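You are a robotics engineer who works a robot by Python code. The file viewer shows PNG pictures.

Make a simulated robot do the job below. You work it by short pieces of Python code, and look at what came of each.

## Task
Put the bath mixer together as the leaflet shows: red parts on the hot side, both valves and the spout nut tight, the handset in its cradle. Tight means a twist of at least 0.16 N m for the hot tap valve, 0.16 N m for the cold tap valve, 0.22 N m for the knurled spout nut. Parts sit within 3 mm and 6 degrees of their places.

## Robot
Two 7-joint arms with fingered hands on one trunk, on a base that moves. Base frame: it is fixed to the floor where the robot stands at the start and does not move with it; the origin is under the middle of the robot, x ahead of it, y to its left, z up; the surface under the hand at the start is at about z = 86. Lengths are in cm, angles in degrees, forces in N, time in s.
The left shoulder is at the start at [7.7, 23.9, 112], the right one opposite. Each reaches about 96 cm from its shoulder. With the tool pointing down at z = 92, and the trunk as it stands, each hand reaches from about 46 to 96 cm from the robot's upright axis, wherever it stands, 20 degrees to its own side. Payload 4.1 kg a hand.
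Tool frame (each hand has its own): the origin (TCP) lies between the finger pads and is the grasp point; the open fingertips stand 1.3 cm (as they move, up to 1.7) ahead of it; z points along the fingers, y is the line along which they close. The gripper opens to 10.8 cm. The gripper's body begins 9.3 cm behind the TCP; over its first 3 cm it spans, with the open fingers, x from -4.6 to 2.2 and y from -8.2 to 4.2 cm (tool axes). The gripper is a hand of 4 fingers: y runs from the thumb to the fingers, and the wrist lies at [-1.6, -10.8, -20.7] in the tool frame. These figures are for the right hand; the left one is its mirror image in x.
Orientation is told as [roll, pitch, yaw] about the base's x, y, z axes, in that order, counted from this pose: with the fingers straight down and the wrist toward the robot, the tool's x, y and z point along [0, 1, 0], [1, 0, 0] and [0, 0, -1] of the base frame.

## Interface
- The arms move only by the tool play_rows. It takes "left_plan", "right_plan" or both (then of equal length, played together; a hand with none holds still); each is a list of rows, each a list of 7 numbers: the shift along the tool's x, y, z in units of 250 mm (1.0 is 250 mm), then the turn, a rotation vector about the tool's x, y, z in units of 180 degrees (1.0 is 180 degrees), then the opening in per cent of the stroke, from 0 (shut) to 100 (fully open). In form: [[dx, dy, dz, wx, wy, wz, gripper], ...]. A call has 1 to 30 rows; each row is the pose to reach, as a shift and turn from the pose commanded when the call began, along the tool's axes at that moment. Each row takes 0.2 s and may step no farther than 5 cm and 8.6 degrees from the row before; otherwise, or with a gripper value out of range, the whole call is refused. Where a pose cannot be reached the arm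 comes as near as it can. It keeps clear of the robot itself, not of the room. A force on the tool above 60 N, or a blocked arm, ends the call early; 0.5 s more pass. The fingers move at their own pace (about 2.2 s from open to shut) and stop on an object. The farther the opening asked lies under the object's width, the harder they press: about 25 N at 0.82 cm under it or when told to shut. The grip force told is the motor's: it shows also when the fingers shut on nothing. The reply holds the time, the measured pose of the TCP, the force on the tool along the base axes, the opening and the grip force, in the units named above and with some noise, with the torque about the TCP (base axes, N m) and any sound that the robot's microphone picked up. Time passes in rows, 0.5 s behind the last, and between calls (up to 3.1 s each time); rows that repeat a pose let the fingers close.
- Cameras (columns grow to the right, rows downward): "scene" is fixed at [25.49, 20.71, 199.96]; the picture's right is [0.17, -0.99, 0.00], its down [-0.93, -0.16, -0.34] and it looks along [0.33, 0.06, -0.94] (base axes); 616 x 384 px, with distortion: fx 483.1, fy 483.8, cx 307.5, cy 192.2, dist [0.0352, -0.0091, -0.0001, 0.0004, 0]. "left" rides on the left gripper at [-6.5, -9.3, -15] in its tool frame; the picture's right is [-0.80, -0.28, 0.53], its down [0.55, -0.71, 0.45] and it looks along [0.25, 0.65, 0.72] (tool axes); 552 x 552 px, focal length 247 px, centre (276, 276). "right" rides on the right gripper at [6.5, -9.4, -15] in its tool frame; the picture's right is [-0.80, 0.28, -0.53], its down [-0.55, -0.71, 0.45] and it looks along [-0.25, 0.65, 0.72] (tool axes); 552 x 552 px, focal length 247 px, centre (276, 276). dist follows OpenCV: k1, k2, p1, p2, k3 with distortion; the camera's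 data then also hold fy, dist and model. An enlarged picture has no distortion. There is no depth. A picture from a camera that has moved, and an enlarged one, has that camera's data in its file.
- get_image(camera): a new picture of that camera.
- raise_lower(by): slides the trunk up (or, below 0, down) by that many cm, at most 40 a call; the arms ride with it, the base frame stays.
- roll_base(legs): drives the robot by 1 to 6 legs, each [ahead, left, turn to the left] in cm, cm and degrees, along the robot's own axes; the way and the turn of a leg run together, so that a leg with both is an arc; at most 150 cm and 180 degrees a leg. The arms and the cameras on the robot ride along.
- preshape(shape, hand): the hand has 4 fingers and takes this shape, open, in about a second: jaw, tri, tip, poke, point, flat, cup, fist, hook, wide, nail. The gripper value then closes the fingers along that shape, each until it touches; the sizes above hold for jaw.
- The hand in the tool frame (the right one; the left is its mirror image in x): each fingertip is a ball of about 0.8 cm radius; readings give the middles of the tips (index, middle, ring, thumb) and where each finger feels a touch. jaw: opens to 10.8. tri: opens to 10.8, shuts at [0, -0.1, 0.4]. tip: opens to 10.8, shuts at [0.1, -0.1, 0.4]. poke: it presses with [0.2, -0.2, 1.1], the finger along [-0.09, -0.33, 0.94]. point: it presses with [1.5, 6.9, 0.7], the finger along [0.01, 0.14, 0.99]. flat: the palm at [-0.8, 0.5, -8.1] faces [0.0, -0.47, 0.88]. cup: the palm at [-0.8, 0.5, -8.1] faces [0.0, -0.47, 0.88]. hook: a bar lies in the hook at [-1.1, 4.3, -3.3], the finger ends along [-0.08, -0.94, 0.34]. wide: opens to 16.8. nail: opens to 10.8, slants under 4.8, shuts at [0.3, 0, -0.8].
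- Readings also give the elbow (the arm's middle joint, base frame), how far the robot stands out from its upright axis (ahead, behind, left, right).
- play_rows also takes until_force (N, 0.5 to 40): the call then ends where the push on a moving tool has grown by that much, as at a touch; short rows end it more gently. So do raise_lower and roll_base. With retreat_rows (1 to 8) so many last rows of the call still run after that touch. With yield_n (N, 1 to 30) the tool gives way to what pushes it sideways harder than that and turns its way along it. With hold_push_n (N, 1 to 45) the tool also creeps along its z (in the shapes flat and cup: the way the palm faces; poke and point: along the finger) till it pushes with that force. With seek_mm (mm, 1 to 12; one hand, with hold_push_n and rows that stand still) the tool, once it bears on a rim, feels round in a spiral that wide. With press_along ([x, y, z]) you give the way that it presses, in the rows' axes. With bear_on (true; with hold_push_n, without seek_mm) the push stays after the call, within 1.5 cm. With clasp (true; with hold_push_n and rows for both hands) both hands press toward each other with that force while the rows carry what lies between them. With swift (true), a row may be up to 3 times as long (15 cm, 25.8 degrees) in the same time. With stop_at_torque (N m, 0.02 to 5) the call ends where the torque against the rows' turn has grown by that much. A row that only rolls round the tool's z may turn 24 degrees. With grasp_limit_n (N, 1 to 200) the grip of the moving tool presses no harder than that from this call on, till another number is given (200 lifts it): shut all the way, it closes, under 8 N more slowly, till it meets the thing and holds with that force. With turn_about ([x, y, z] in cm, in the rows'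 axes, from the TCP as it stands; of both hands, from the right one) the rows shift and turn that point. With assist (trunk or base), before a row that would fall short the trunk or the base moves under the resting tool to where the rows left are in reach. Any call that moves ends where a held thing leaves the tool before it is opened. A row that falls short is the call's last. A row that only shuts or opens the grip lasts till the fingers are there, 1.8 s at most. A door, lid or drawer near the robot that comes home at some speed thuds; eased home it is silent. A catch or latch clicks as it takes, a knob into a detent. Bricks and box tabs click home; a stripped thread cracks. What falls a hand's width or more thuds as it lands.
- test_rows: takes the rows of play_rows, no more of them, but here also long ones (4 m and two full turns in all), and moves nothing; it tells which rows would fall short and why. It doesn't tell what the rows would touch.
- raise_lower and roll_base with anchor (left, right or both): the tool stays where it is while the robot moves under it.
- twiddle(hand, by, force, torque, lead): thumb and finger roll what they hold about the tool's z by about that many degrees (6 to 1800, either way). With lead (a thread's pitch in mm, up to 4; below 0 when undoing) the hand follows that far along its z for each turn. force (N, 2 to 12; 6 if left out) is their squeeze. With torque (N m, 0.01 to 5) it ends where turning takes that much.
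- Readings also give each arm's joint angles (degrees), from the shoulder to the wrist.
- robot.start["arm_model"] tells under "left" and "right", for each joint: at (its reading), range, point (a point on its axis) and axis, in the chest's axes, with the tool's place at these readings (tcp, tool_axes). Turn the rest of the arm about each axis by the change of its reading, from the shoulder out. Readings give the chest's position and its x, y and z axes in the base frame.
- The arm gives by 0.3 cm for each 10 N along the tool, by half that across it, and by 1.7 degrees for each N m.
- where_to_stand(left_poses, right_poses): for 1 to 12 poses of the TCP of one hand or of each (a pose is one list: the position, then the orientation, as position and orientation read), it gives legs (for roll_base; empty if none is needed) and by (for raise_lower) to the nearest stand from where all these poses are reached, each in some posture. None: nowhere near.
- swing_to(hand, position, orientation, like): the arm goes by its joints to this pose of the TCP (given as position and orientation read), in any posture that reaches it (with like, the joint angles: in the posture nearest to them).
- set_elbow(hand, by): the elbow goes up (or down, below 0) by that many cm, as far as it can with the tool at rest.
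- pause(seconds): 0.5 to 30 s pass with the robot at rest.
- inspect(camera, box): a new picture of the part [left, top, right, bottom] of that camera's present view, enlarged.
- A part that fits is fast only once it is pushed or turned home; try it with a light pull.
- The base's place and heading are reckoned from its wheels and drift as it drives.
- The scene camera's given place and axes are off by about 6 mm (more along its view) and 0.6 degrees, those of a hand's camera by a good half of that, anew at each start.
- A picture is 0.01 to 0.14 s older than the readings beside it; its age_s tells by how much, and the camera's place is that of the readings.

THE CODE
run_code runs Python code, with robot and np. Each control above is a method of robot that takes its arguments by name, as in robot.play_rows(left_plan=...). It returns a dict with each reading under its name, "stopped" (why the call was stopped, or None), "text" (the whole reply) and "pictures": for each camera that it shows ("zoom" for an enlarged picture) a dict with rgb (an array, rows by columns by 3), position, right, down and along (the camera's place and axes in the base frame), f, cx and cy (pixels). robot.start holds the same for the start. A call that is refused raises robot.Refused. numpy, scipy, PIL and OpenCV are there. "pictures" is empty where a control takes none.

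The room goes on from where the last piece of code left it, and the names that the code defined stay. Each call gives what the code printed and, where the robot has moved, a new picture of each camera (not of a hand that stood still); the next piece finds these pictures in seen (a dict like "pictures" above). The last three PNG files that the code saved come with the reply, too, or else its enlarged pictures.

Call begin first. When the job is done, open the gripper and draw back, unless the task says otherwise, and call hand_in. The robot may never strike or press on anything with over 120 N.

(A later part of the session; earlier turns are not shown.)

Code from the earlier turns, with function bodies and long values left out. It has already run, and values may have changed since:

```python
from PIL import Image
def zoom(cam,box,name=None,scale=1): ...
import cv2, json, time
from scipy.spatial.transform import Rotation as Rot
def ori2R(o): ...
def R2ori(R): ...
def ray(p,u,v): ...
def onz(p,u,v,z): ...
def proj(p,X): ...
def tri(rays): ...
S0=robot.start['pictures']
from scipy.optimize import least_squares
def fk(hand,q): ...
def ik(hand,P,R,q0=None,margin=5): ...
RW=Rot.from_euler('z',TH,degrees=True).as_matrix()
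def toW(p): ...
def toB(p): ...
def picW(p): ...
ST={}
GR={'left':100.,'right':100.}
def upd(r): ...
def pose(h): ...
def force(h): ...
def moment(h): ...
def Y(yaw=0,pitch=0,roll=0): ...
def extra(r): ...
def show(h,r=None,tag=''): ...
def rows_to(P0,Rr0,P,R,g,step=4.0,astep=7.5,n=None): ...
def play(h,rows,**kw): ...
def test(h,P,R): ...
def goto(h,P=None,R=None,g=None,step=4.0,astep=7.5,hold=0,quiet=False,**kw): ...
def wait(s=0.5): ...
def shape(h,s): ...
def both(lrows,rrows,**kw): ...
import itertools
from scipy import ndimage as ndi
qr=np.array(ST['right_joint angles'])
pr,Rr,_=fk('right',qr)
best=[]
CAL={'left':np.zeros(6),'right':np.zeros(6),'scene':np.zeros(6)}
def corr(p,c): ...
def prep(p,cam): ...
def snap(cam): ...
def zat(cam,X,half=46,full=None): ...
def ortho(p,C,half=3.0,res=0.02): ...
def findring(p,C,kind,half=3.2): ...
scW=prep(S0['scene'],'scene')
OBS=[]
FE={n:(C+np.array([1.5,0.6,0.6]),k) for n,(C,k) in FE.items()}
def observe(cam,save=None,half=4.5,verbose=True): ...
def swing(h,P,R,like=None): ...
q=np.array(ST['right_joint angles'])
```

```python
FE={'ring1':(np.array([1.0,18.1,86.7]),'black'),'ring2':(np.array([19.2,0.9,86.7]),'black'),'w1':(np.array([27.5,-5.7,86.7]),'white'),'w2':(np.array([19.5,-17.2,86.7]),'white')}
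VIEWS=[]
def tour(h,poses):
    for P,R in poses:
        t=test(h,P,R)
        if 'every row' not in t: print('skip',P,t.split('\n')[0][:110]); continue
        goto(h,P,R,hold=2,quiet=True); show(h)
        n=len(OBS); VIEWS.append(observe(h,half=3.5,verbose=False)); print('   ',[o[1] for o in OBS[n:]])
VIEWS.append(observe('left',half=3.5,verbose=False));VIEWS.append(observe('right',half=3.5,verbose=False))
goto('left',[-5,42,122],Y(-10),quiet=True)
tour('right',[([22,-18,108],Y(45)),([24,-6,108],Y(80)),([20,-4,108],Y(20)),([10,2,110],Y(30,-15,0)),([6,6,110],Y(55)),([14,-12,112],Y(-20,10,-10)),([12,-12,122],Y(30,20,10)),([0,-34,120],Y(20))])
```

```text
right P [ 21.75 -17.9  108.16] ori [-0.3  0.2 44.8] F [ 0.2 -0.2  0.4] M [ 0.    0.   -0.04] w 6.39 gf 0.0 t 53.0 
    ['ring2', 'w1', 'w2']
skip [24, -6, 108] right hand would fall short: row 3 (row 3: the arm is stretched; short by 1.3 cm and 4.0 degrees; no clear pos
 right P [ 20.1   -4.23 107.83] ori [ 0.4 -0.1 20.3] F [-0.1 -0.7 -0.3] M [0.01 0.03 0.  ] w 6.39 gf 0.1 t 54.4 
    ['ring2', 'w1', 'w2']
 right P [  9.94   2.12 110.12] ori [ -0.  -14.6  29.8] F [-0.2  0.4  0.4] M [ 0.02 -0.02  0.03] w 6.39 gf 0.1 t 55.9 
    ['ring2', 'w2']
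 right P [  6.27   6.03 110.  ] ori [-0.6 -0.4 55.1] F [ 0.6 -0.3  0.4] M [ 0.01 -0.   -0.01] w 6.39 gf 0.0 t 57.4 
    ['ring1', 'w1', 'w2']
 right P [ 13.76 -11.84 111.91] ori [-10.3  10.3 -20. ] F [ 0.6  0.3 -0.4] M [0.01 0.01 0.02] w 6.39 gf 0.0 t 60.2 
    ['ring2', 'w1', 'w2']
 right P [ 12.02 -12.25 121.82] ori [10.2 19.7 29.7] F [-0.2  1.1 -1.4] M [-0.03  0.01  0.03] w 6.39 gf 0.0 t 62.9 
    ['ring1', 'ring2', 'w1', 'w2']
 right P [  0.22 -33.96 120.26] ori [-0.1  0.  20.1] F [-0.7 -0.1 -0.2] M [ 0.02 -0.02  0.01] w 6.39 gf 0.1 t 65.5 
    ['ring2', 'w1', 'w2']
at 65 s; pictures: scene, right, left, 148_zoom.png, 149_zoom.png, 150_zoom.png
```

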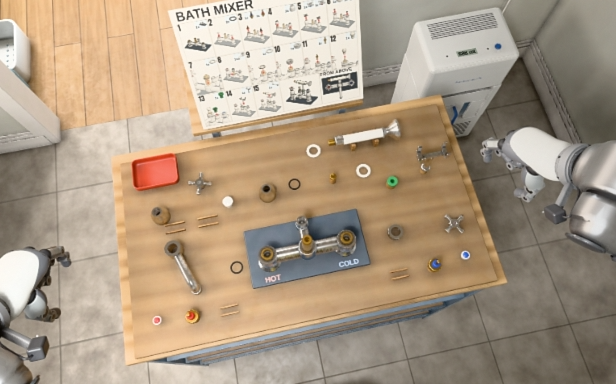

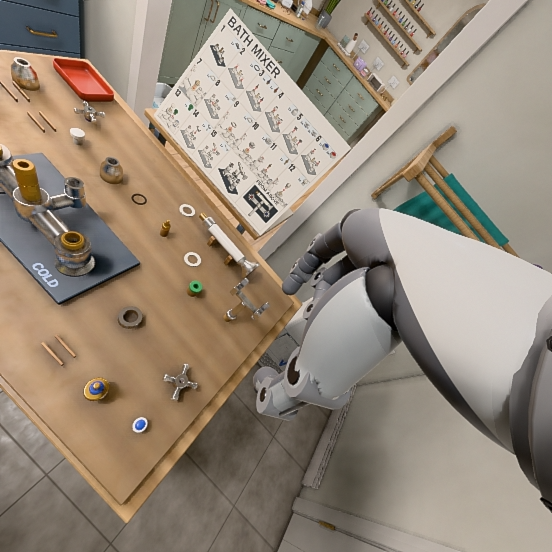

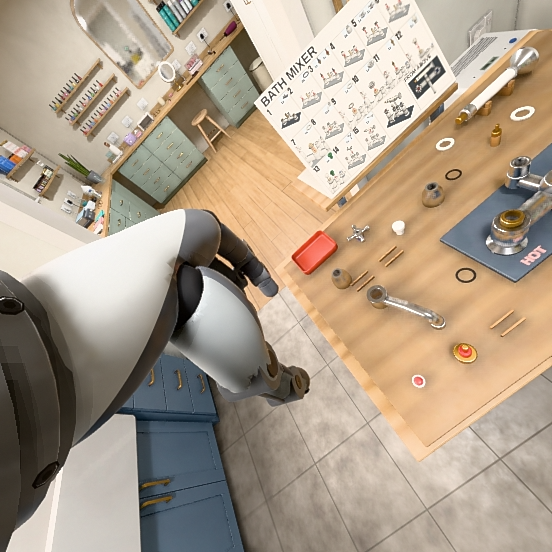

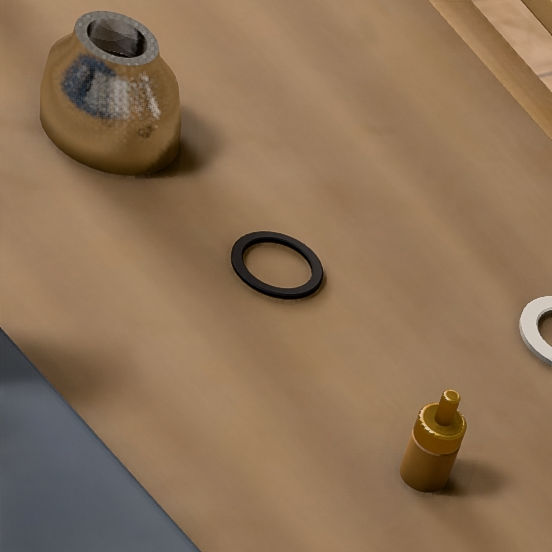

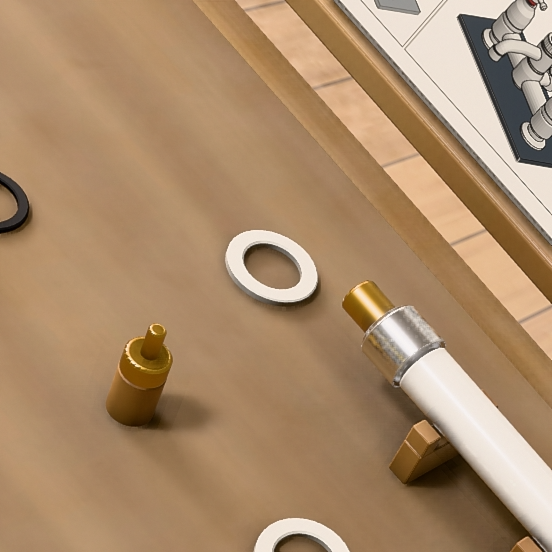

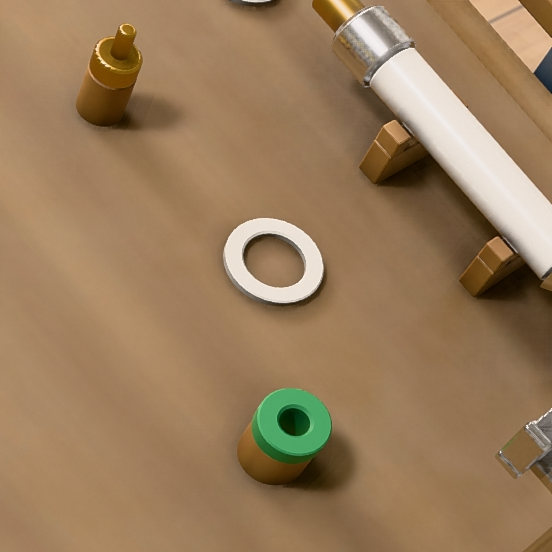

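```python
tour('left',[([2,22,108],Y(-10)),([6,22,106],Y(-50)),([20,10,108],Y(-45)),([22,2,108],Y(-80)),([20,0,108],Y(-20)),([14,4,110],Y(-30,-15,0)),([14,12,112],Y(20,10,10)),([12,16,122],Y(-30,20,-10)),([0,34,120],Y(-20))])
names=list(FE)
def BA(prior=True):
    def f(x):
        cal={'left':x[0:6],'right':x[6:12],'scene':x[12:18]}; pts=x[18:].reshape(-1,3); res=[]
        for cam,n,z,uv in OBS:
            p=corr(z,cal[cam]); X=pts[names.index(n)]
            dist=np.linalg.norm(X-p['position'])
            res+=list((proj(p,X)-uv)/p['f']*dist/0.02)
        res+=list(x[0:3]/0.006)+list(x[3:6]/0.35)+list(x[6:9]/0.006)+list(x[9:12]/0.35)+list(x[12:15]/0.03)+list(x[15:18]/3)
        return np.array(res)
    x0=np.r_[np.zeros(18),np.concatenate([FE[n][0] for n in names])]
    s=least_squares(f,x0,loss='soft_l1')
    return s
s=BA(); x=s.x
print('n',len(OBS),'rms cm',np.sqrt(np.mean(s.fun[:-18]**2))*0.02,'max',np.abs(s.fun[:-18]).max()*0.02)
for i,c in enumerate(['left','right','scene']): print(c,np.degrees(x[6*i:6*i+3]),x[6*i+3:6*i+6])
print(x[18:].reshape(-1,3))
print('sd',np.sqrt(np.diag(np.linalg.inv(s.jac.T@s.jac))).round(3))
for o,e in zip(OBS,s.fun[:-18].reshape(-1,2)*0.02): print(o[0][0],o[1],e.round(3),end='; ')
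```

```text
left P [  1.74  22.01 107.83] ori [  0.1   0.  -10. ] F [-0.3 -0.7 -0.2] M [ 0.01 -0.04  0.  ] w 6.68 gf 0.1 t 67.6 
    ['ring1', 'ring2', 'w1', 'w2']
 left P [  5.96  21.86 106.  ] ori [  0.    0.2 -49.9] F [ 0.4 -0.1  0.3] M [-0.02  0.01  0.  ] w 6.68 gf 0.1 t 69.7 
    ['ring1', 'ring2', 'w1', 'w2']
 left P [ 20.11  10.05 108.13] ori [ -0.1   0.  -44.8] F [ 0.1 -0.1 -1.2] M [-0.   -0.01 -0.02] w 6.68 gf 0.0 t 71.9 
    ['ring2', 'w1', 'w2']
 left P [ 21.94   2.03 108.07] ori [  0.2   0.2 -80. ] F [-0.2 -0.6  0.5] M [ 0.02 -0.02 -0.02] w 6.68 gf 0.0 t 74.5 
    ['ring2', 'w1', 'w2']
 left P [ 20.13   0.04 107.97] ori [  0.    0.1 -20.3] F [0.6 0.6 0. ] M [ 0.04 -0.01  0.02] w 6.68 gf 0.1 t 77.5 
    ['ring2', 'w1', 'w2']
 left P [ 13.85   3.87 109.98] ori [ -0.1 -15.3 -29.8] F [0.1 0.4 0.3] M [-0.01 -0.01  0.04] w 6.68 gf 0.1 t 78.8 
    ['ring2', 'w1', 'w2']
 left P [ 14.1   12.   112.03] ori [10.  10.1 19.7] F [ 0.   0.1 -0.1] M [ 0.03 -0.01 -0.02] w 6.68 gf 0.1 t 81.1 
    ['ring1', 'ring2', 'w1']
 left P [ 11.92  16.05 121.96] ori [-10.   20.1 -29.9] F [ 0.4 -1.1  0.9] M [-0.02  0.02 -0.03] w 6.68 gf 0.0 t 82.9 
    ['ring1', 'ring2', 'w1', 'w2']
 left P [ -0.02  34.   119.87] ori [ -0.1   0.  -19.9] F [0.8 0.1 0.6] M [-0.03 -0.03  0.  ] w 6.68 gf 0.0 t 85.5 
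    ['ring1', 'ring2', 'w1', 'w2']
n 76 rms cm 0.09461682655780276 max 0.2656980599578878
left [-0.23  0.36  0.34] [-0.63 -0.17 -0.04]
right [-0.1  -0.09  0.36] [-0.18 -0.06  0.01]
scene [ 0.73 -0.8  -0.17] [-0.02 -0.34 -0.12]
[[  0.87  18.32  87.42]
 [ 18.92   1.12  87.24]
 [ 26.97  -5.36  87.33]
 [ 19.   -16.63  87.37]]
sd [0.   0.   0.   0.05 0.06 0.04 0.   0.   0.   0.05 0.05 0.03 0.01 0.01 0.   1.07 0.95 0.2  0.02 0.02 0.06 0.02 0.02 0.04 0.03 0.02 0.04 0.03 0.02 0.05]
s ring1 [-0. -0.]; s ring2 [0.01 0.  ]; s w1 [-0.01 -0.  ]; s w2 [0. 0.]; l ring1 [0.06 0.02]; l ring2 [0.1  0.01]; l w1 [ 0.14 -0.  ]; l w2 [0.27 0.02]; r ring2 [ 0.06 -0.1 ]; r w1 [ 0.09 -0.08]; r w2 [ 0.08 -0.09]; r ring2 [ 0.01 -0.07]; r w1 [-0.01 -0.09]; r w2 [-0.01 -0.15]; r ring2 [-0.01  0.15]; r w1 [0.   0.15]; r w2 [-0.02  0.14]; l ring1 [0.03 0.05]; l ring2 [0.02 0.1 ]; l w1 [0.01 0.09]; l w2 [0.05 0.12]; r ring2 [-0.03  0.2 ]; r w1 [0.01 0.21]; r w2 [-0.01  0.17]; r ring2 [-0.08  0.02]; r w1 [-0.02  0.04]; r w2 [-0.05  0.03]; r ring2 [-0.02  0.07]; r w1 [-0.01  0.04]; r w2 [0.   0.04]; r ring2 [-0.03  0.04]; r w2 [-0.07  0.02]; r ring1 [ 0.12 -0.13]; r w1 [-0.01 -0.17]; r w2 [ 0.01 -0.26]; r ring2 [ 0.11 -0.01]; r w1 [0.07 0.01]; r w2 [ 0.03 -0.01]; r ring1 [ 0.03 -0.1 ]; r ring2 [ 0.07 -0.11]; r w1 [ 0.1  -0.12]; r w2 [ 0.1  -0.13]; r ring2 [-0.21 -0.02]; r w1 [-0.12  0.03]; r w2 [-0.13  0.03]; l ring1 [0.01 0.02]; l ring2 [-0.02  0.  ]; l w1 [-0.06 -0.01]; l w2 [-0.03 -0.02]; l ring1 [ 0.01 -0.03]; l ring2 [-0.02 -0.07]; l w1 [-0.06 -0.11]; l w2 [-0.01 -0.2 ]; l ring2 [0.15 0.23]; l w1 [0.13 0.24]; l w2 [0.15 0.24]; l ring2 [0.01 0.13]; l w1 [-0.    0.14]; l w2 [-0.01  0.07]; l ring2 [-0.02 -0.2 ]; l w1 [ 0.02 -0.13]; l w2 [-0.07 -0.1 ]; l ring2 [-0.1  -0.22]; l w1 [-0.03 -0.05]; l w2 [-0.06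 -0.04]; l ring1 [ 0.01 -0.11]; l ring2 [ 0.   -0.04]; l w1 [-0.01  0.03]; l ring1 [0.04 0.04]; l ring2 [0.   0.02]; l w1 [-0.01  0.03]; l w2 [0.02 0.03]; l ring1 [-0.07 -0.18]; l ring2 [-0.08 -0.13]; l w1 [-0.1  -0.16]; l w2 [-0.08 -0.17];
at 86 s; pictures: scene, left, 207_zoom.png, 208_zoom.png, 209_zoom.png
```

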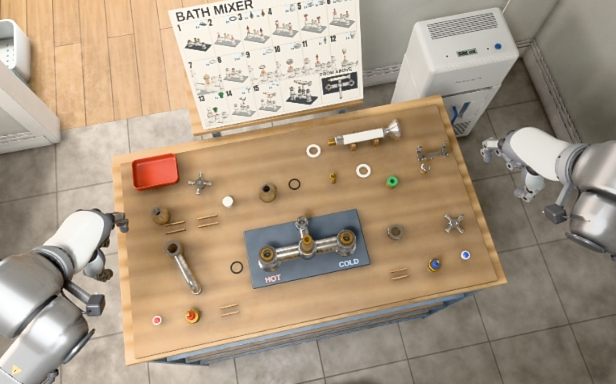

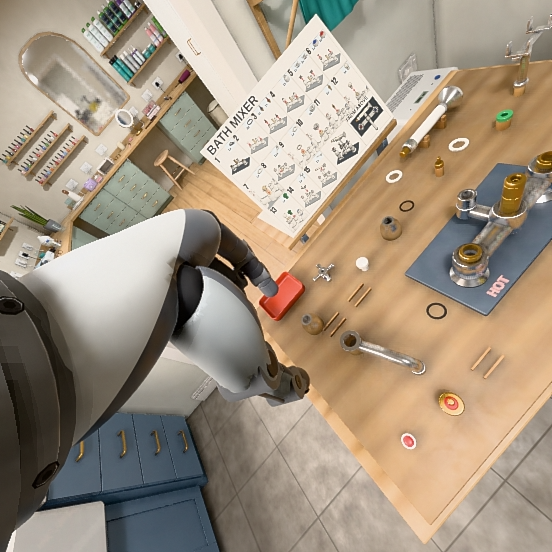

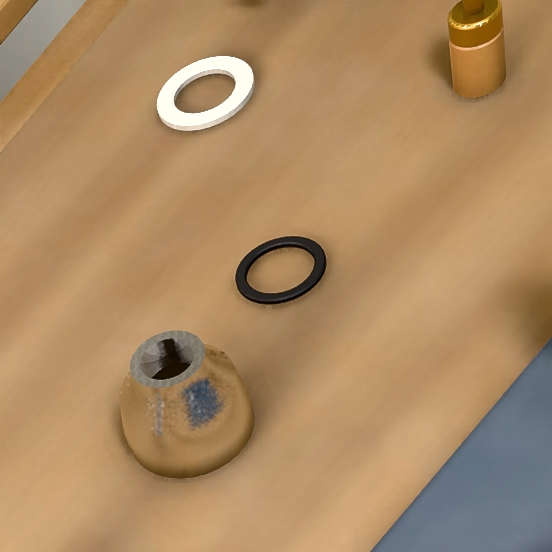

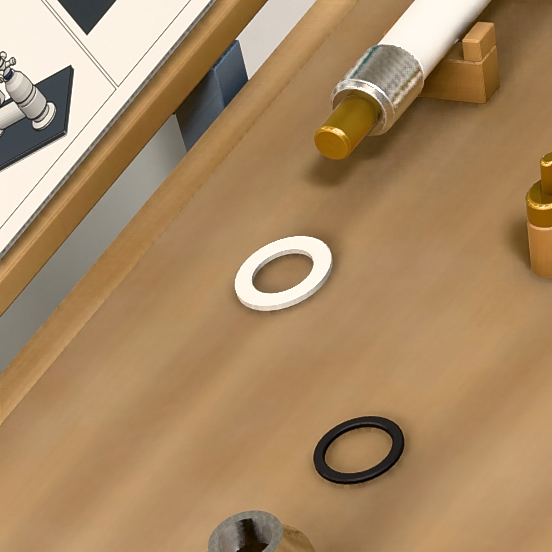

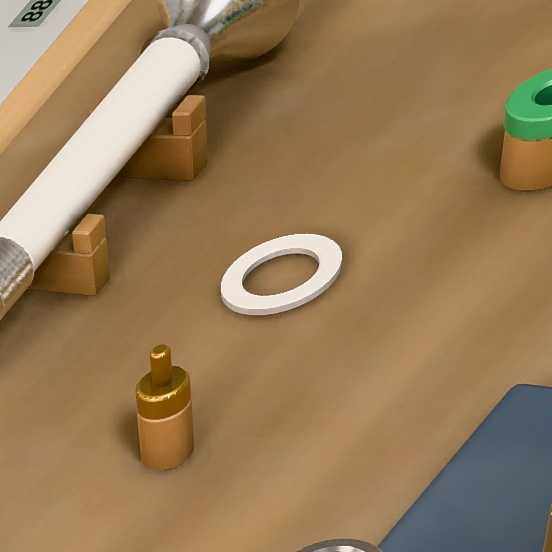

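```python
for i,c in enumerate(['left','right','scene']): CAL[c]=x[6*i:6*i+6].copy()
for n,X in zip(names,x[18:].reshape(-1,3)): FE[n]=(X.copy(),FE[n][1])
goto('left',[2,24,104],Y(-20),hold=2)
full=snap('left'); z0=zat('left',FE['ring1'][0],full=full); u,v=proj(full,FE['ring1'][0]); box=[int(u-46),int(v-46),int(u-46)+92,int(v-46)+92]
z0=prep(robot.inspect(camera='left',box=box)['pictures']['zoom'],'left')
def meas(tag):
    z=prep(robot.inspect(camera='left',box=box)['pictures']['zoom'],'left')
    zf=dict(z0); zf['rgb']=z['rgb']
    b,_=findring(zf,FE['ring1'][0],'black'); b2,_=findring(z,FE['ring1'][0],'black')
    P,R=pose('left')
    print(tag,'reading',P,R2ori(R).round(1),'cam',z['position0'],'ring(fixed cam)',np.round(b[0][:2],3).tolist(),'ring(read cam)',b2[0][:2])
meas('start');meas('again')
for i in range(2): wait(); meas('pause')
for i in range(3): play('left',[[0,0,0,0,0,0,60]]*2); meas('zero')
for i in range(3):
    play('left',[[0.02,0,0,0,0,0,60]]*3); meas('+x')
    play('left',[[-0.02,0,0,0,0,0,60]]*3); meas('back')
for i in range(2):
    play('left',[[0.1,0.1,-0.1,0,0,0.04,60],[0.2,0.2,-0.2,0,0,0.08,60],[0.1,0.1,-0.1,0,0,0.04,60],[0,0,0,0,0,0,60],[0,0,0,0,0,0,60]]); meas('loop')
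wait(1); meas('pause')
Image.fromarray(z0['rgb']).save('a.png')
```

```text
left P [  1.89  23.95 104.08] ori [ -0.2  -0.1 -20. ] F [ 0.4 -0.3 -0.3] M [-0.02 -0.   -0.03] w 6.68 gf 0.0 t 87.7 >> left_mean force: [0.34, 0.18, -0.26] | right_mean force: [-0.05, 0.21, -0.45] | left joints allow a turn about the tool's z of: [220.0, -120.0]
start reading [  1.89  23.95 104.08] [ -0.2  -0.1 -20. ] cam [ -9.1   21.08 118.99] ring(fixed cam) [0.768, 18.417] ring(read cam) [ 0.77 18.42]
again reading [  1.89  23.95 104.08] [ -0.2  -0.1 -20. ] cam [ -9.1   21.08 118.99] ring(fixed cam) [0.768, 18.417] ring(read cam) [ 0.77 18.42]
pause reading [  1.92  23.95 104.09] [ -0.3  -0.1 -19.8] cam [ -9.07  21.08 118.99] ring(fixed cam) [0.74, 18.412] ring(read cam) [ 0.76 18.41]
pause reading [  1.92  23.95 104.09] [ -0.3  -0.1 -19.8] cam [ -9.07  21.08 118.99] ring(fixed cam) [0.735, 18.42] ring(read cam) [ 0.76 18.42]
zero reading [  1.92  23.94 104.09] [ -0.3  -0.1 -19.8] cam [ -9.07  21.08 118.99] ring(fixed cam) [0.738, 18.423] ring(read cam) [ 0.76 18.42]
zero reading [  1.92  23.94 104.09] [ -0.3  -0.1 -19.8] cam [ -9.07  21.08 118.99] ring(fixed cam) [0.739, 18.422] ring(read cam) [ 0.77 18.42]
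zero reading [  1.92  23.95 104.09] [ -0.3  -0.1 -19.8] cam [ -9.07  21.08 119.  ] ring(fixed cam) [0.736, 18.42] ring(read cam) [ 0.77 18.42]
+x reading [  2.45  24.14 103.99] [ -0.2   0.  -19.9] cam [ -8.79  21.41 118.98] ring(fixed cam) [0.534, 18.04] ring(read cam) [ 0.82 18.43]
back reading [  2.09  23.91 104.05] [ -0.1  -0.1 -19.8] cam [ -9.04  20.99 119.16] ring(fixed cam) [0.686, 18.468] ring(read cam) [ 0.85 18.4 ]
+x reading [  2.24  24.48 104.02] [ -0.2  -0.1 -20. ] cam [ -8.78  21.44 119.21] ring(fixed cam) [0.557, 17.954] ring(read cam) [ 0.95 18.23]
back reading [  2.2   23.92 104.01] [ -0.2  -0.1 -19.9] cam [ -8.96  20.87 119.05] ring(fixed cam) [0.725, 18.489] ring(read cam) [ 0.93 18.28]
+x reading [  2.34  24.35 104.03] [ -0.2   0.  -20. ] cam [ -8.79  21.41 118.97] ring(fixed cam) [0.54, 17.989] ring(read cam) [ 0.89 18.32]
back reading [  2.12  23.9  104.14] [ -0.2  -0.2 -19.9] cam [ -8.96  21.03 119.02] ring(fixed cam) [0.682, 18.442] ring(read cam) [ 0.9  18.39]
loop reading [  1.88  23.83 104.11] [  0.   -0.3 -19.9] cam [ -9.08  20.82 119.05] ring(fixed cam) [0.68, 18.487] ring(read cam) [ 0.87 18.27]
loop reading [  2.2   23.85 103.91] [  0.1  -0.3 -19.9] cam [ -9.    20.82 119.  ] ring(fixed cam) [0.659, 18.44] ring(read cam) [ 0.95 18.35]
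pause reading [  2.16  23.85 103.96] [  0.1  -0.3 -20. ] cam [ -9.02  20.84 119.05] ring(fixed cam) [0.709, 18.431] ring(read cam) [ 0.98 18.35]
at 98 s; pictures: scene, left, a.png
```

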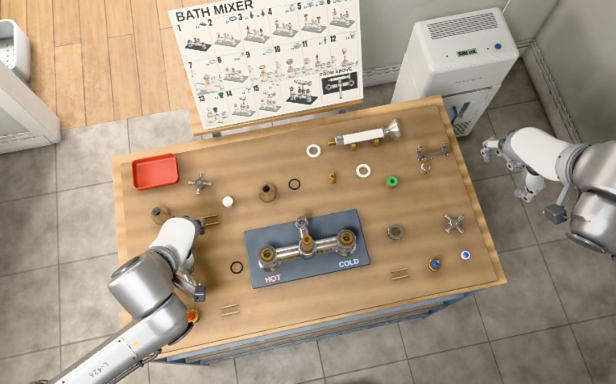

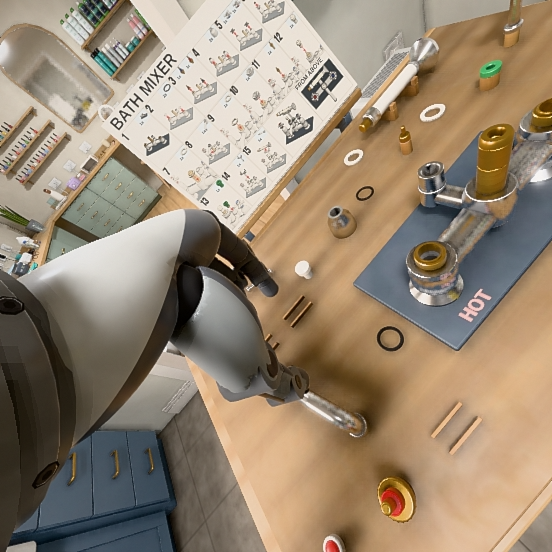

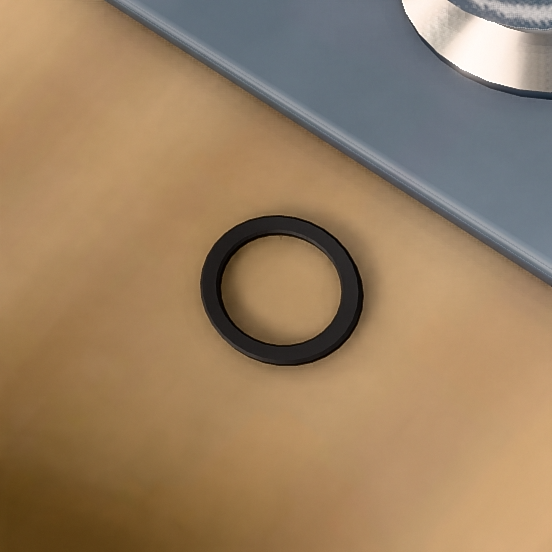

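```python
CMD={}
def resync(h):
    P,R=pose(h); CMD[h]=[P.copy(),R.copy()]
for h in('left','right'): resync(h)
def applyrow(h,row):
    P,R=CMD[h]; CMD[h]=[P+R@np.array(row[:3])*25, R@Rot.from_rotvec(np.array(row[3:6])*np.pi).as_matrix()]
def innov(h):
    P,R=pose(h); return P-CMD[h][0], np.degrees(Rot.from_matrix(R@CMD[h][1].T).as_rotvec())
def show(h,r=None,tag=''):
    P,R=CMD[h]; dp,dw=innov(h)
    ex=''
    if r is not None:
        ex=' | '.join(s for s in extra(r).split(' | ') if s and 'joints allow' not in s and not s.startswith(('left' if h=='right' else 'right')+'_mean'))
    print(tag,h[0].upper(),'cmd',P,R2ori(R).round(1),'rd-cmd',dp,dw.round(1),'F',force(h).round(1),'M',moment(h),'w',ST[h+'_grip_width'],'gf',ST[h+'_grip_force'],'t',ST['time_s'],('>> '+ex) if ex else '')
def play(h,rows,**kw):
    rows=[[float(x) for x in r] for r in rows]
    r=upd(robot.play_rows(**{h+'_plan':rows},**kw)); GR[h]=rows[-1][6]
    if r['stopped'] or 'short' in r['text'] or any(k in kw for k in('hold_push_n','yield_n','seek_mm')):
        resync(h)
    else: applyrow(h,rows[-1])
    return r
def test(h,P,R):
    r=robot.test_rows(**{h+'_plan':[[float(x) for x in q] for q in rows_to(*CMD[h],P,R,GR[h],step=8,astep=15)]})
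    return r['text']
def goto(h,P=None,R=None,g=None,step=4.0,astep=7.5,hold=1,quiet=False,**kw):
    P=CMD[h][0].copy() if P is None else np.array(P,float); R=CMD[h][1].copy() if R is None else R
    g=GR[h] if g is None else g
    while True:
        rows=rows_to(*CMD[h],P,R,g,step,astep)
        if len(rows)+hold<=30:
            r=play(h,rows+[rows[-1]]*hold,**kw); break
        r=play(h,rows[:26],**kw)
        if r['stopped'] or 'short' in r['text']: break
    if not quiet or r['stopped'] or 'short' in r['text']: show(h,r)
    return r
TC={}
for h,sx in(('left',-1),('right',1)):
    p=S0[h]; Rt=ori2R(robot.start[h+'_orientation']); Pt=np.array(robot.start[h+'_position'])
    Rc=np.array([[-0.80,0.28*sx,-0.53*sx],[-0.55*sx,-0.71,0.45],[-0.25*sx,0.65,0.72]]).T
    U,_,Vt=np.linalg.svd(Rc); TC[h]=(np.array([6.5*sx,-9.35,-15.]),U@Vt)
OBS2=[]
def tour2(h,poses):
    for P,R in poses:
        t=test(h,P,R)
        if 'every row' not in t: print('skip',P,t.split('\n')[0][:110]); continue
        goto(h,P,R,hold=3,quiet=True); wait(0.5); show(h)
        n=len(OBS); full=observe(h,half=3.0,verbose=False); full['cmd']=[a.copy() for a in CMD[h]]; VIEWS.append(full)
        OBS2.append((h,[a.copy() for a in CMD[h]],pose(h),OBS[n:],{k:v for k,v in full.items() if k!='rgb'})); print('   ',[o[1] for o in OBS[n:]])
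tour2('left',[([2,22,104],Y(-20)),([2,22,96],Y(-20)),([2,22,96],Y(25)),([2,22,96],Y(-65)),([2,22,106],Y(-80)),([19,8,106],Y(-50)),([20,2,96],Y(-30)),([20,2,96],Y(-70)),([20,2,96],Y(0)),([22,-4,100],Y(-35,-12,8)),([18,4,106],Y(-20,15,-10)),([10,12,120],Y(-30)),([0,34,120],Y(-20))])
Image.fromarray(VIEWS[-12]['rgb']).save('a.png')
```

```text
L cmd [  2.  22. 104.] [  0.   0. -20.] rd-cmd [-0.2   0.04  0.03] [ 0.1  0.3 -0. ] F [-1.4  0.  -1.5] M [ 0.02 -0.02  0.04] w 6.68 gf 0.1 t 99.6 
    ['ring1', 'ring2', 'w1', 'w2']
 L cmd [ 2. 22. 96.] [  0.   0. -20.] rd-cmd [-0.17 -0.03  0.05] [ 0.1  0.3 -0. ] F [1.3 0.3 0.2] M [ 0.03 -0.01 -0.02] w 6.68 gf 0.0 t 101.2 
    ['ring1', 'ring2', 'w1', 'w2']
 L cmd [ 2. 22. 96.] [ 0.  0. 25.] rd-cmd [-0.18 -0.11  0.28] [-0.   0.1 -0. ] F [-0.4 -0.   0. ] M [ 0.   -0.02  0.  ] w 6.68 gf 0.1 t 103.8 
    ['ring1']
 L cmd [ 2. 22. 96.] [  0.   0. -65.] rd-cmd [-0.17  0.05  0.04] [-0.1  0.2  0.1] F [ 0.3 -0.1 -0.6] M [-0.    0.02  0.02] w 6.68 gf 0.0 t 107.6 
    ['ring1', 'w2']
 L cmd [  2.  22. 106.] [  0.   0. -80.] rd-cmd [-0.2  -0.1   0.17] [-0.   0.2  0. ] F [-0.1  0.   1. ] M [-0.   -0.01  0.  ] w 6.68 gf 0.1 t 109.6 
    ['ring1']
 L cmd [ 19.   8. 106.] [  0.   0. -50.] rd-cmd [-0.06  0.08 -0.03] [ 0.1 -0.  -0.2] F [ 0.7 -0.2  0. ] M [-0.03  0.01 -0.03] w 6.68 gf 0.0 t 112.4 
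    ['ring2', 'w1', 'w2']
 L cmd [20.  2. 96.] [  0.   0. -30.] rd-cmd [-0.1   0.13 -0.07] [ 0.1  0.2 -0. ] F [ 0.1 -0.   0.6] M [ 0.01 -0.    0.02] w 6.68 gf 0.0 t 115.0 
    ['ring2', 'w1', 'w2']
 L cmd [20.  2. 96.] [  0.   0. -70.] rd-cmd [ 0.11  0.15 -0.02] [ 0.2  0.1 -0.1] F [0.1 0.1 0.2] M [ 0.02 -0.02  0.01] w 6.68 gf 0.1 t 117.4 
    ['ring2', 'w2']
 L cmd [20.  2. 96.] [0. 0. 0.] rd-cmd [-0.13  0.14 -0.08] [ 0.1  0.3 -0.1] F [ 0.3 -0.1  0.6] M [-0.03  0.01  0.03] w 6.68 gf 0.0 t 120.8 
    ['ring2', 'w1']
 L cmd [ 22.  -4. 100.] [  8. -12. -35.] rd-cmd [-0.03  0.17  0.06] [-0.1  0.2 -0. ] F [ 0.9 -1.1 -0.7] M [ 0.01  0.02 -0.01] w 6.68 gf 0.0 t 123.0 
    ['ring2', 'w1', 'w2']
 L cmd [ 18.   4. 106.] [-10.  15. -20.] rd-cmd [-0.13  0.   -0.09] [-0.2  0.2 -0.3] F [-0.4  0.8 -0.2] M [-0.01  0.   -0.02] w 6.68 gf 0.1 t 125.2 
    ['ring2', 'w1', 'w2']
 L cmd [ 10.  12. 120.] [  0.   0. -30.] rd-cmd [-0.09  0.05  0.13] [ 0.1  0.2 -0. ] F [ 0.2  0.9 -1. ] M [-0.02  0.03 -0.01] w 6.68 gf 0.0 t 127.8 
    ['ring1', 'ring2', 'w1', 'w2']
 L cmd [ -0.  34. 120.] [  0.   0. -20.] rd-cmd [-0.15  0.07  0.06] [ 0.   0.3 -0.2] F [ 0.1  0.2 -0.5] M [-0.    0.02  0.02] w 6.68 gf 0.1 t 131.3 
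    ['ring1', 'ring2', 'w1', 'w2']
at 131 s; pictures: scene, left, a.png
```

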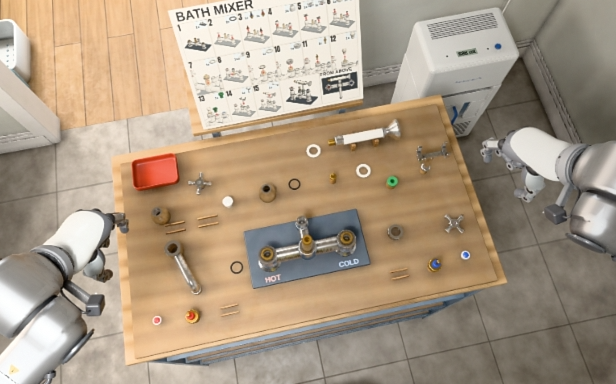

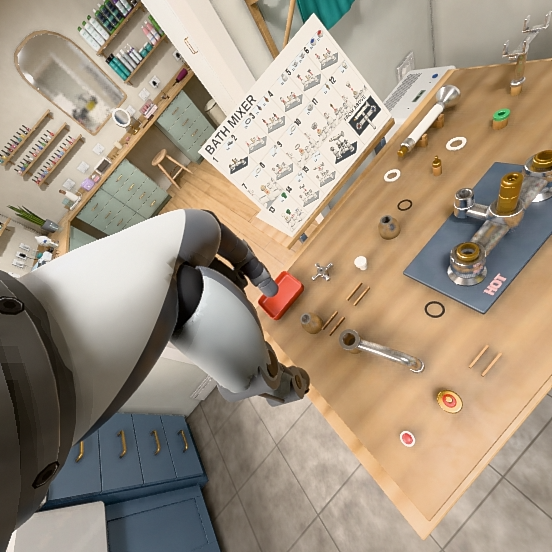

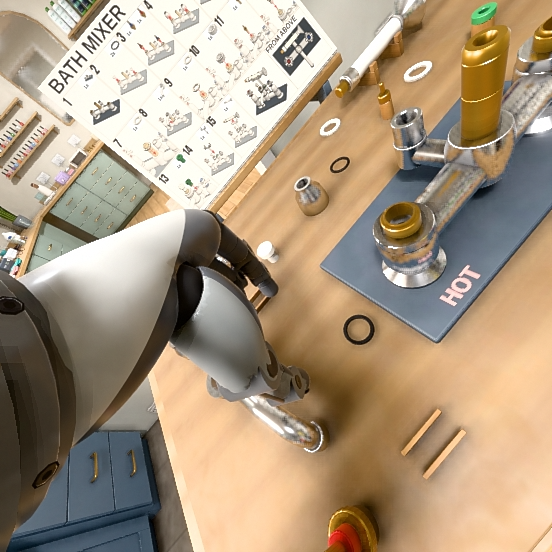

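```python
def campose(h,Pt,Rt,c):
    t,Rc=TC[h]; return Pt+Rt@(t+c[3:]), Rt@Rc@Rot.from_rotvec(c[:3]).as_matrix()
def setcam(z,pos,Rc):
    q=dict(z); q['position']=pos; q['right'],q['down'],q['along']=Rc.T; return q
PIV=np.array([10,0,100.])
def wfix(Pt,Rt,w):
    Rw=Rot.from_rotvec(w[:3]).as_matrix(); return Rw@(Pt-PIV)+PIV+w[3:], Rw@Rt
def BA2(hands):
    def f(x,split=False):
        pts=x[24:].reshape(-1,3); res=[]; res2=[]
        for h,cm,rd,obs,full in OBS2:
            if h not in hands: continue
            i=0 if h=='left' else 12
            Pt,Rt=wfix(*cm,x[i+6:i+12]); pos,Rc=campose(h,Pt,Rt,x[i:i+6])
            for _,n,z,uv in obs:
                p=setcam(z,pos,Rc); X=pts[names.index(n)]
                res+=list((proj(p,X)-uv)/p['f']*np.linalg.norm(X-pos)/0.04)
            res2+=list((rd[0]-Pt)/0.1)+list(np.degrees(Rot.from_matrix(rd[1]@Rt.T).as_rotvec())/0.12)
        if split: return np.array(res)*0.04
        pr=[]
        for i in(0,12): pr+=list(x[i:i+3]/0.015)+list(x[i+3:i+6]/0.5)+list(x[i+6:i+9]/0.02)+list(x[i+9:i+12]/1)
        return np.r_[res,res2,pr]
    x0=np.r_[np.zeros(24),np.concatenate([FE[n][0] for n in names])]
    s=least_squares(f,x0,loss='soft_l1'); e=f(s.x,True)
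    print('rms',np.sqrt(np.mean(e**2)),'max',np.abs(e).max())
    for i,h in((0,'left'),(12,'right')): print(h,'cam',np.degrees(s.x[i:i+3]),s.x[i+3:i+6],'world',np.degrees(s.x[i+6:i+9]),s.x[i+9:i+12])
    print(s.x[24:].reshape(-1,3)); print('sd',np.sqrt(np.diag(np.linalg.inv(s.jac.T@s.jac))).round(3).tolist())
    print(e.reshape(-1,2).round(2).tolist())
    return s.x
x2=BA2(['left'])
v1=VIEWS[-12]; v2=VIEWS[-1]
print('post top',tri([ray(v1,487,38),ray(v2,513,178)]))
print('hot top',tri([ray(v1,400,214),ray(v2,466,252)]))
print('back top',tri([ray(v1,407,116),ray(v2,465,194)]))
print('cradle',tri([ray(prep(seen['scene'],'scene'),446,146),ray(v2,548,18)]))
```

```text
rms 0.0719939802984093 max 0.2195301653818498
left cam [0.09 0.35 0.51] [ 0.33  0.01 -0.09] world [ 0.04  0.19 -0.02] [-0.14  0.06  0.02]
right cam [-0.  0. -0.] [0. 0. 0.] world [0. 0. 0.] [0. 0. 0.]
[[  0.84  18.32  87.03]
 [ 18.8    1.11  87.08]
 [ 26.82  -5.36  87.23]
 [ 18.88 -16.63  87.22]]
sd [0.001, 0.001, 0.001, 0.045, 0.04, 0.101, 0.001, 0.001, 0.001, 0.035, 0.036, 0.036, 0.015, 0.015, 0.015, 0.5, 0.5, 0.5, 0.02, 0.02, 0.02, 1.0, 1.0, 1.0, 0.047, 0.048, 0.131, 0.05, 0.05, 0.116, 0.064, 0.056, 0.116, 0.055, 0.061, 0.108]
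[[0.03, -0.0], [-0.0, 0.08], [-0.04, 0.12], [-0.07, 0.18], [0.01, -0.05], [0.01, -0.03], [-0.03, -0.02], [-0.02, 0.02], [-0.03, -0.21], [0.03, 0.03], [-0.17, -0.01], [0.0, -0.01], [-0.05, -0.09], [-0.04, -0.09], [0.0, -0.07], [-0.14, 0.05], [-0.03, 0.09], [-0.0, 0.08], [-0.0, 0.02], [0.01, -0.0], [-0.03, 0.02], [0.03, 0.02], [0.06, -0.01], [0.08, 0.01], [0.04, -0.04], [0.04, -0.04], [0.05, -0.03], [0.09, -0.0], [-0.03, 0.01], [-0.08, 0.0], [-0.13, 0.02], [-0.13, -0.01], [0.06, 0.01], [0.15, 0.01], [0.15, -0.01], [0.22, -0.01]]
post top (array([  0.57,   1.62, 101.19]), [0.04137890335470599, 0.041378903354705523])
hot top (array([ 0.52, 10.65, 96.12]), [0.2834054798965301, 0.2834054798965383])
back top (array([ 6.19,  1.74, 96.25]), [0.07971895421799327, 0.07971895421800902])
cradle (array([ 15.75, -34.68,  98.44]), [1.0392130210272226, 1.039213021027206])
at 131 s; pictures: none, as the robot has not moved
```

```python
goto('left',[-5,42,120],Y(-10),quiet=True)
tour2('right',[([14,-20,110],Y(20)),([20,-16,102],Y(20)),([20,-16,102],Y(55)),([20,-16,102],Y(-20)),([22,-3,100],Y(0)),([21,-1,97],Y(35)),([21,-1,97],Y(-25)),([21,-1,104],Y(25,-12,-8)),([18,-2,108],Y(20,15,10)),([10,10,110],Y(50)),([10,-12,120],Y(30)),([0,-34,120],Y(20))])
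x2=BA2(['left','right'])
Image.fromarray(VIEWS[-7]['rgb']).save('a.png')
```

```text
R cmd [ 14. -20. 110.] [ 0.  0. 20.] rd-cmd [-0.04 -0.09 -0.1 ] [-0.1 -0.   0.1] F [-0.1 -0.7  0.2] M [-0.    0.04  0.  ] w 6.39 gf 0.0 t 135.1 
    ['ring2', 'w1', 'w2']
 R cmd [ 20. -16. 102.] [ 0.  0. 20.] rd-cmd [ 0.13 -0.19 -0.22] [-0.1  0.3  0.2] F [-0.1  0.6 -0.4] M [0.   0.   0.02] w 6.39 gf 0.1 t 137.6 
    ['ring2', 'w1', 'w2']
 R cmd [ 20. -16. 102.] [ 0.  0. 55.] rd-cmd [-0.07 -0.05 -0.11] [-0.2  0.1  0.3] F [-0.1 -0.8 -0.4] M [-0.    0.02 -0.02] w 6.39 gf 0.0 t 139.8 
    ['ring2', 'w1', 'w2']
 R cmd [ 20. -16. 102.] [  0.   0. -20.] rd-cmd [-0.03 -0.07 -0.08] [0.1 0.1 0.3] F [ 0.4 -0.8 -0.5] M [0.01 0.02 0.03] w 6.39 gf 0.0 t 143.0 
    ['w1', 'w2']
 R cmd [ 22.  -3. 100.] [ 0.  0. -0.] rd-cmd [-0.07 -0.12 -0.17] [0.1 0.4 0.1] F [0.4 0.2 0.4] M [ 0.   -0.02  0.06] w 6.39 gf 0.1 t 145.3 
    ['ring2', 'w1', 'w2']
 R cmd [21. -1. 97.] [ 0.  0. 35.] rd-cmd [-0.07  0.05 -0.12] [0.1 0.2 0.1] F [-0.6  1.  -0.3] M [-0.04 -0.01  0.  ] w 6.39 gf 0.1 t 147.4 
    ['ring2', 'w2']
 R cmd [21. -1. 97.] [  0.   0. -25.] rd-cmd [-0.09 -0.13 -0.15] [0.2 0.6 0.3] F [-0.   0.2  1. ] M [0.04 0.01 0.02] w 6.39 gf 0.0 t 150.6 
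    ['ring2', 'w1']
 R cmd [ 21.  -1. 104.] [ -8. -12.  25.] rd-cmd [-0.18 -0.01 -0.09] [-0.1  0.3 -0. ] F [ 0.2 -0.1  0.8] M [-0.01  0.01 -0.02] w 6.39 gf 0.0 t 153.1 
    ['ring2', 'w1', 'w2']
 R cmd [ 18.  -2. 108.] [10. 15. 20.] rd-cmd [-0.03 -0.09 -0.33] [-0.   0.1  0.3] F [-0.   0.2 -0.5] M [-0.04 -0.01  0.01] w 6.39 gf 0.0 t 155.3 
    ['ring1', 'ring2', 'w1']
 R cmd [ 10.  10. 110.] [ 0.  0. 50.] rd-cmd [-0.08 -0.11  0.  ] [-0.   0.4  0.1] F [-0.3  0.6  0. ] M [ 0.04 -0.01  0.01] w 6.39 gf 0.1 t 157.8 
    ['ring1', 'w1']
 R cmd [ 10. -12. 120.] [ 0.  0. 30.] rd-cmd [-0.02 -0.18 -0.09] [ 0.1 -0.1  0.2] F [-0.  -0.9 -0.2] M [ 0.03 -0.    0.01] w 6.39 gf 0.0 t 160.4 
    ['ring1', 'ring2', 'w1', 'w2']
 R cmd [  0. -34. 120.] [ 0.  0. 20.] rd-cmd [ 0.07 -0.09  0.05] [0.2 0.1 0.2] F [ 0.3 -1.1 -0.3] M [-0.   -0.03 -0.03] w 6.39 gf 0.1 t 163.9 
    ['ring2', 'w1', 'w2']
rms 0.06505717583920927 max 0.21512381707438036
left cam [0.07 0.4  0.51] [ 0.37  0.06 -0.22] world [ 0.06  0.19 -0.  ] [-0.12  0.05  0.03]
right cam [0.26 0.26 0.12] [ 0.34 -0.29  0.24] world [-0.02  0.19  0.17] [-0.11 -0.1  -0.11]
[[  0.85  18.32  87.28]
 [ 18.83   1.11  87.25]
 [ 26.87  -5.36  87.36]
 [ 18.93 -16.63  87.34]]
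sd [0.001, 0.001, 0.001, 0.041, 0.036, 0.068, 0.001, 0.001, 0.001, 0.03, 0.03, 0.036, 0.001, 0.001, 0.001, 0.042, 0.05, 0.07, 0.001, 0.001, 0.001, 0.028, 0.029, 0.035, 0.036, 0.037, 0.081, 0.034, 0.034, 0.07, 0.039, 0.037, 0.072, 0.036, 0.037, 0.068]
[[0.03, -0.0], [-0.0, 0.05], [-0.04, 0.1], [-0.08, 0.19], [0.01, -0.06], [0.02, -0.06], [-0.03, -0.04], [-0.01, 0.03], [-0.04, -0.22], [0.02, 0.01], [-0.19, -0.0], [-0.01, -0.01], [-0.04, -0.08], [-0.05, -0.09], [-0.0, -0.05], [-0.13, 0.06], [-0.03, 0.09], [0.0, 0.1], [0.01, 0.03], [0.01, 0.02], [-0.01, 0.02], [0.05, 0.01], [0.03, -0.01], [0.06, 0.0], [0.0, -0.02], [0.08, -0.02], [0.08, -0.03], [0.13, 0.01], [-0.03, 0.05], [-0.09, -0.0], [-0.14, 0.01], [-0.15, -0.0], [0.07, -0.02], [0.14, -0.02], [0.13, -0.02], [0.19, -0.0], [0.09, 0.03], [0.08, 0.06], [0.05, 0.01], [0.03, 0.03], [0.01, 0.05], [0.01, -0.01], [-0.04, -0.0], [-0.02, -0.0], [0.01, -0.04], [-0.04, -0.06], [-0.0, -0.04], [0.0, 0.04], [-0.02, 0.05], [-0.0, 0.09], [-0.01, -0.15], [-0.03, 0.0], [-0.04, -0.03], [-0.02, 0.03], [0.01, -0.03], [0.02, 0.01], [0.04, 0.15], [0.07, -0.02], [-0.01, -0.02], [-0.05, -0.06], [0.01, -0.16], [0.02, -0.04], [-0.11, 0.05], [-0.05, 0.08], [-0.03, 0.07], [-0.01, 0.08], [-0.01, -0.12], [0.02, -0.07], [0.02, -0.06]]
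at 164 s; pictures: scene, left, a.png
```

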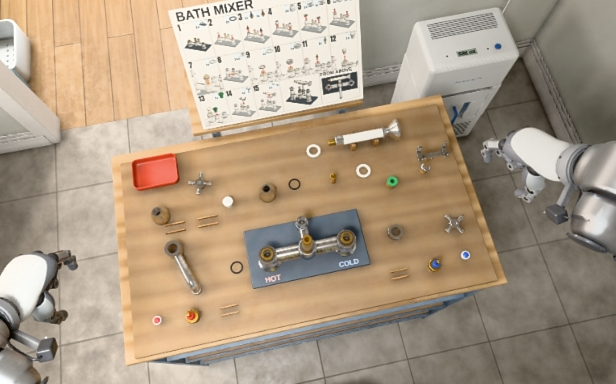

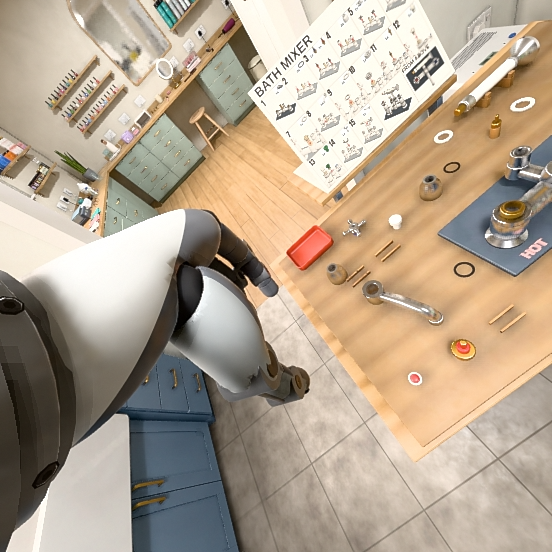

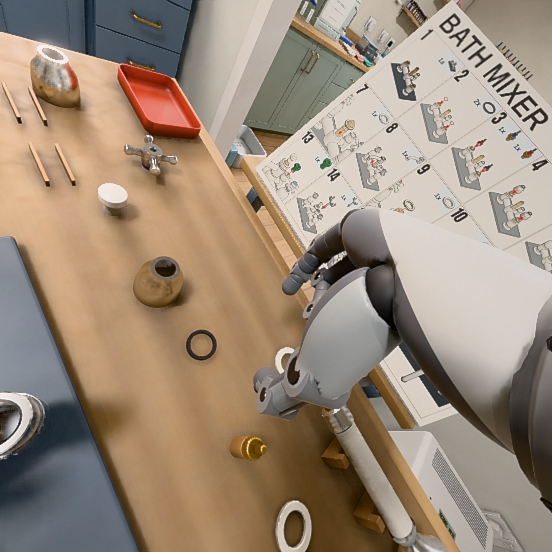

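```python
TCN={}
for h,i in(('left',0),('right',12)):
    t,Rc=TC[h]; TC[h]=(t+x2[i+3:i+6],Rc@Rot.from_rotvec(x2[i:i+3]).as_matrix())
    CMD[h]=list(wfix(*CMD[h],x2[i+6:i+12]))
    ts=[];Rs=[]
    for v in VIEWS:
        if v['cam']!=h: continue
        Pt,Rt=v['tool']; ts.append(Rt.T@(v['position0']-Pt)); Rs.append(Rt.T@np.array([v['right0'],v['down0'],v['along0']]).T)
        if 'cmd' in v: v['cmd']=list(wfix(*v['cmd'],x2[i+6:i+12]))
    TCN[h]=(np.mean(ts,0),Rot.from_matrix(np.array(Rs)).mean().as_matrix()); print(h,TCN[h][0],np.std(ts,0),TC[h][0])
for n,X in zip(names,x2[24:].reshape(-1,3)): FE[n]=(X.copy(),FE[n][1])
def implied(p):
    h=p['cam']; Rc=np.array([p['right0'],p['down0'],p['along0']]).T
    Rt=Rc@TCN[h][1].T; return p['position0']-Rt@TCN[h][0],Rt
def withtool(p,Pt,Rt):
    h=p['cam']; q=setcam(p,Pt+Rt@TC[h][0],Rt@TC[h][1]); q['T']=(Pt,Rt); return q
def blend(A,B,k):
    return A[0]+(B[0]-A[0])*k, Rot.from_rotvec(Rot.from_matrix(B[1]@A[1].T).as_rotvec()*k).as_matrix()@A[1]
D=[]
for v in VIEWS:
    if 'cmd' in v:
        Pi,Ri=implied(v); D.append(np.r_[Pi-v['cmd'][0],np.degrees(Rot.from_matrix(Ri@v['cmd'][1].T).as_rotvec()),v['tool'][0]-v['cmd'][0]])
print('implied-cmd sd',np.std(D,0).round(3).tolist())
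for k in(0,0.3,0.5,0.7,1):
    e=[]
    for h,cm,rd,obs,full in OBS2:
        i=0 if h=='left' else 12
        T=blend(wfix(*cm,x2[i+6:i+12]),implied(full),k)
        for _,n,z,uv in obs:
            p=withtool(z,*T); X=FE[n][0]; e.append((proj(p,X)-uv)/p['f']*np.linalg.norm(X-p['position']))
    print(k,np.sqrt(np.mean(np.square(e))))
```

```text
left [ -6.59  -9.36 -15.02] [0.08 0.08 0.09] [ -6.13  -9.29 -15.22]
right [  6.57  -9.38 -15.05] [0.12 0.09 0.09] [  6.84  -9.64 -14.76]
implied-cmd sd [0.062, 0.082, 0.072, 0.115, 0.131, 0.148, 0.078, 0.076, 0.083]
0 0.06505717583920918
0.3 0.053024027858121804
0.5 0.05960903738480172
0.7 0.07512746047433964
1 0.10633264462918132
at 164 s; pictures: none, as the robot has not moved
```

```python
KB={'left':0.3,'right':0.3}
def prep(p,cam):
    q=picW(p); q['cam']=cam
    Rc=np.array([q['right'],q['down'],q['along']]).T
    U,_,Vt=np.linalg.svd(Rc); Rc=U@Vt
    q['right0'],q['down0'],q['along0']=Rc.T; q['position0']=q['position']
    if cam=='scene': return corr(q,CAL[cam])
    q['tool']=pose(cam); q['cmd']=[a.copy() for a in CMD[cam]]
    return withtool(q,*blend(CMD[cam],implied(q),KB[cam]))
def sheet(zs,name,scale=1.0,cols=None):
    ims=[z['rgb'] if isinstance(z,dict) else z for z in zs]
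    ims=[cv2.resize(i,None,fx=scale,fy=scale,interpolation=cv2.INTER_CUBIC) if scale!=1 else i for i in ims]
    H=max(i.shape[0] for i in ims); Wd=max(i.shape[1] for i in ims); cols=cols or len(ims)
    rows=-(-len(ims)//cols); out=np.zeros((H*rows,Wd*cols,3),np.uint8)
    for k,i in enumerate(ims): out[(k//cols)*H:(k//cols)*H+i.shape[0],(k%cols)*Wd:(k%cols)*Wd+i.shape[1]]=i
    Image.fromarray(out).save(name)
HOT=np.array([0.55,10.2,96.1]); POST=np.array([0.57,1.65,101.2]); COLD=np.array([0.6,-6.9,96.1]); BACK=np.array([6.15,1.7,96.2])
goto('left',[6,24,99],Y(-30),hold=3); goto('right',[6,-20,101],Y(30),hold=3); wait()
ZA={}
for h in('left','right'):
    full=snap(h); ZA[h,'full']=full
    for n,X in(('hot',HOT),('cold',COLD),('post',POST-[0,0,1.5]),('back',BACK)): ZA[h,n]=zat(h,X,full=full)
sheet([ZA['left',n] for n in('hot','cold','post','back')],'a.png',1.3,2)
sheet([ZA['right',n] for n in('hot','cold','post','back') if ZA['right',n] is not None],'b.png',1.3,2)
```

```text
L cmd [ 6. 24. 99.] [  0.   0. -30.] rd-cmd [ 0.   -0.04 -0.04] [-0.2 -0.1 -0.3] F [ 0.6  1.  -0.2] M [-0.02 -0.02 -0.01] w 6.68 gf 0.0 t 166.5 >> left_mean force: [0.24, -0.06, -0.42]
 R cmd [  6. -20. 101.] [ 0.  0. 30.] rd-cmd [ 0.16  0.03 -0.03] [ 0.  -0.  -0.1] F [-0.5  0.3  1.1] M [-0.04  0.01 -0.04] w 6.39 gf 0.0 t 168.7 >> right_mean force: [0.19, 0.12, -0.1]
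at 169 s; pictures: scene, right, left, a.png, b.png
```

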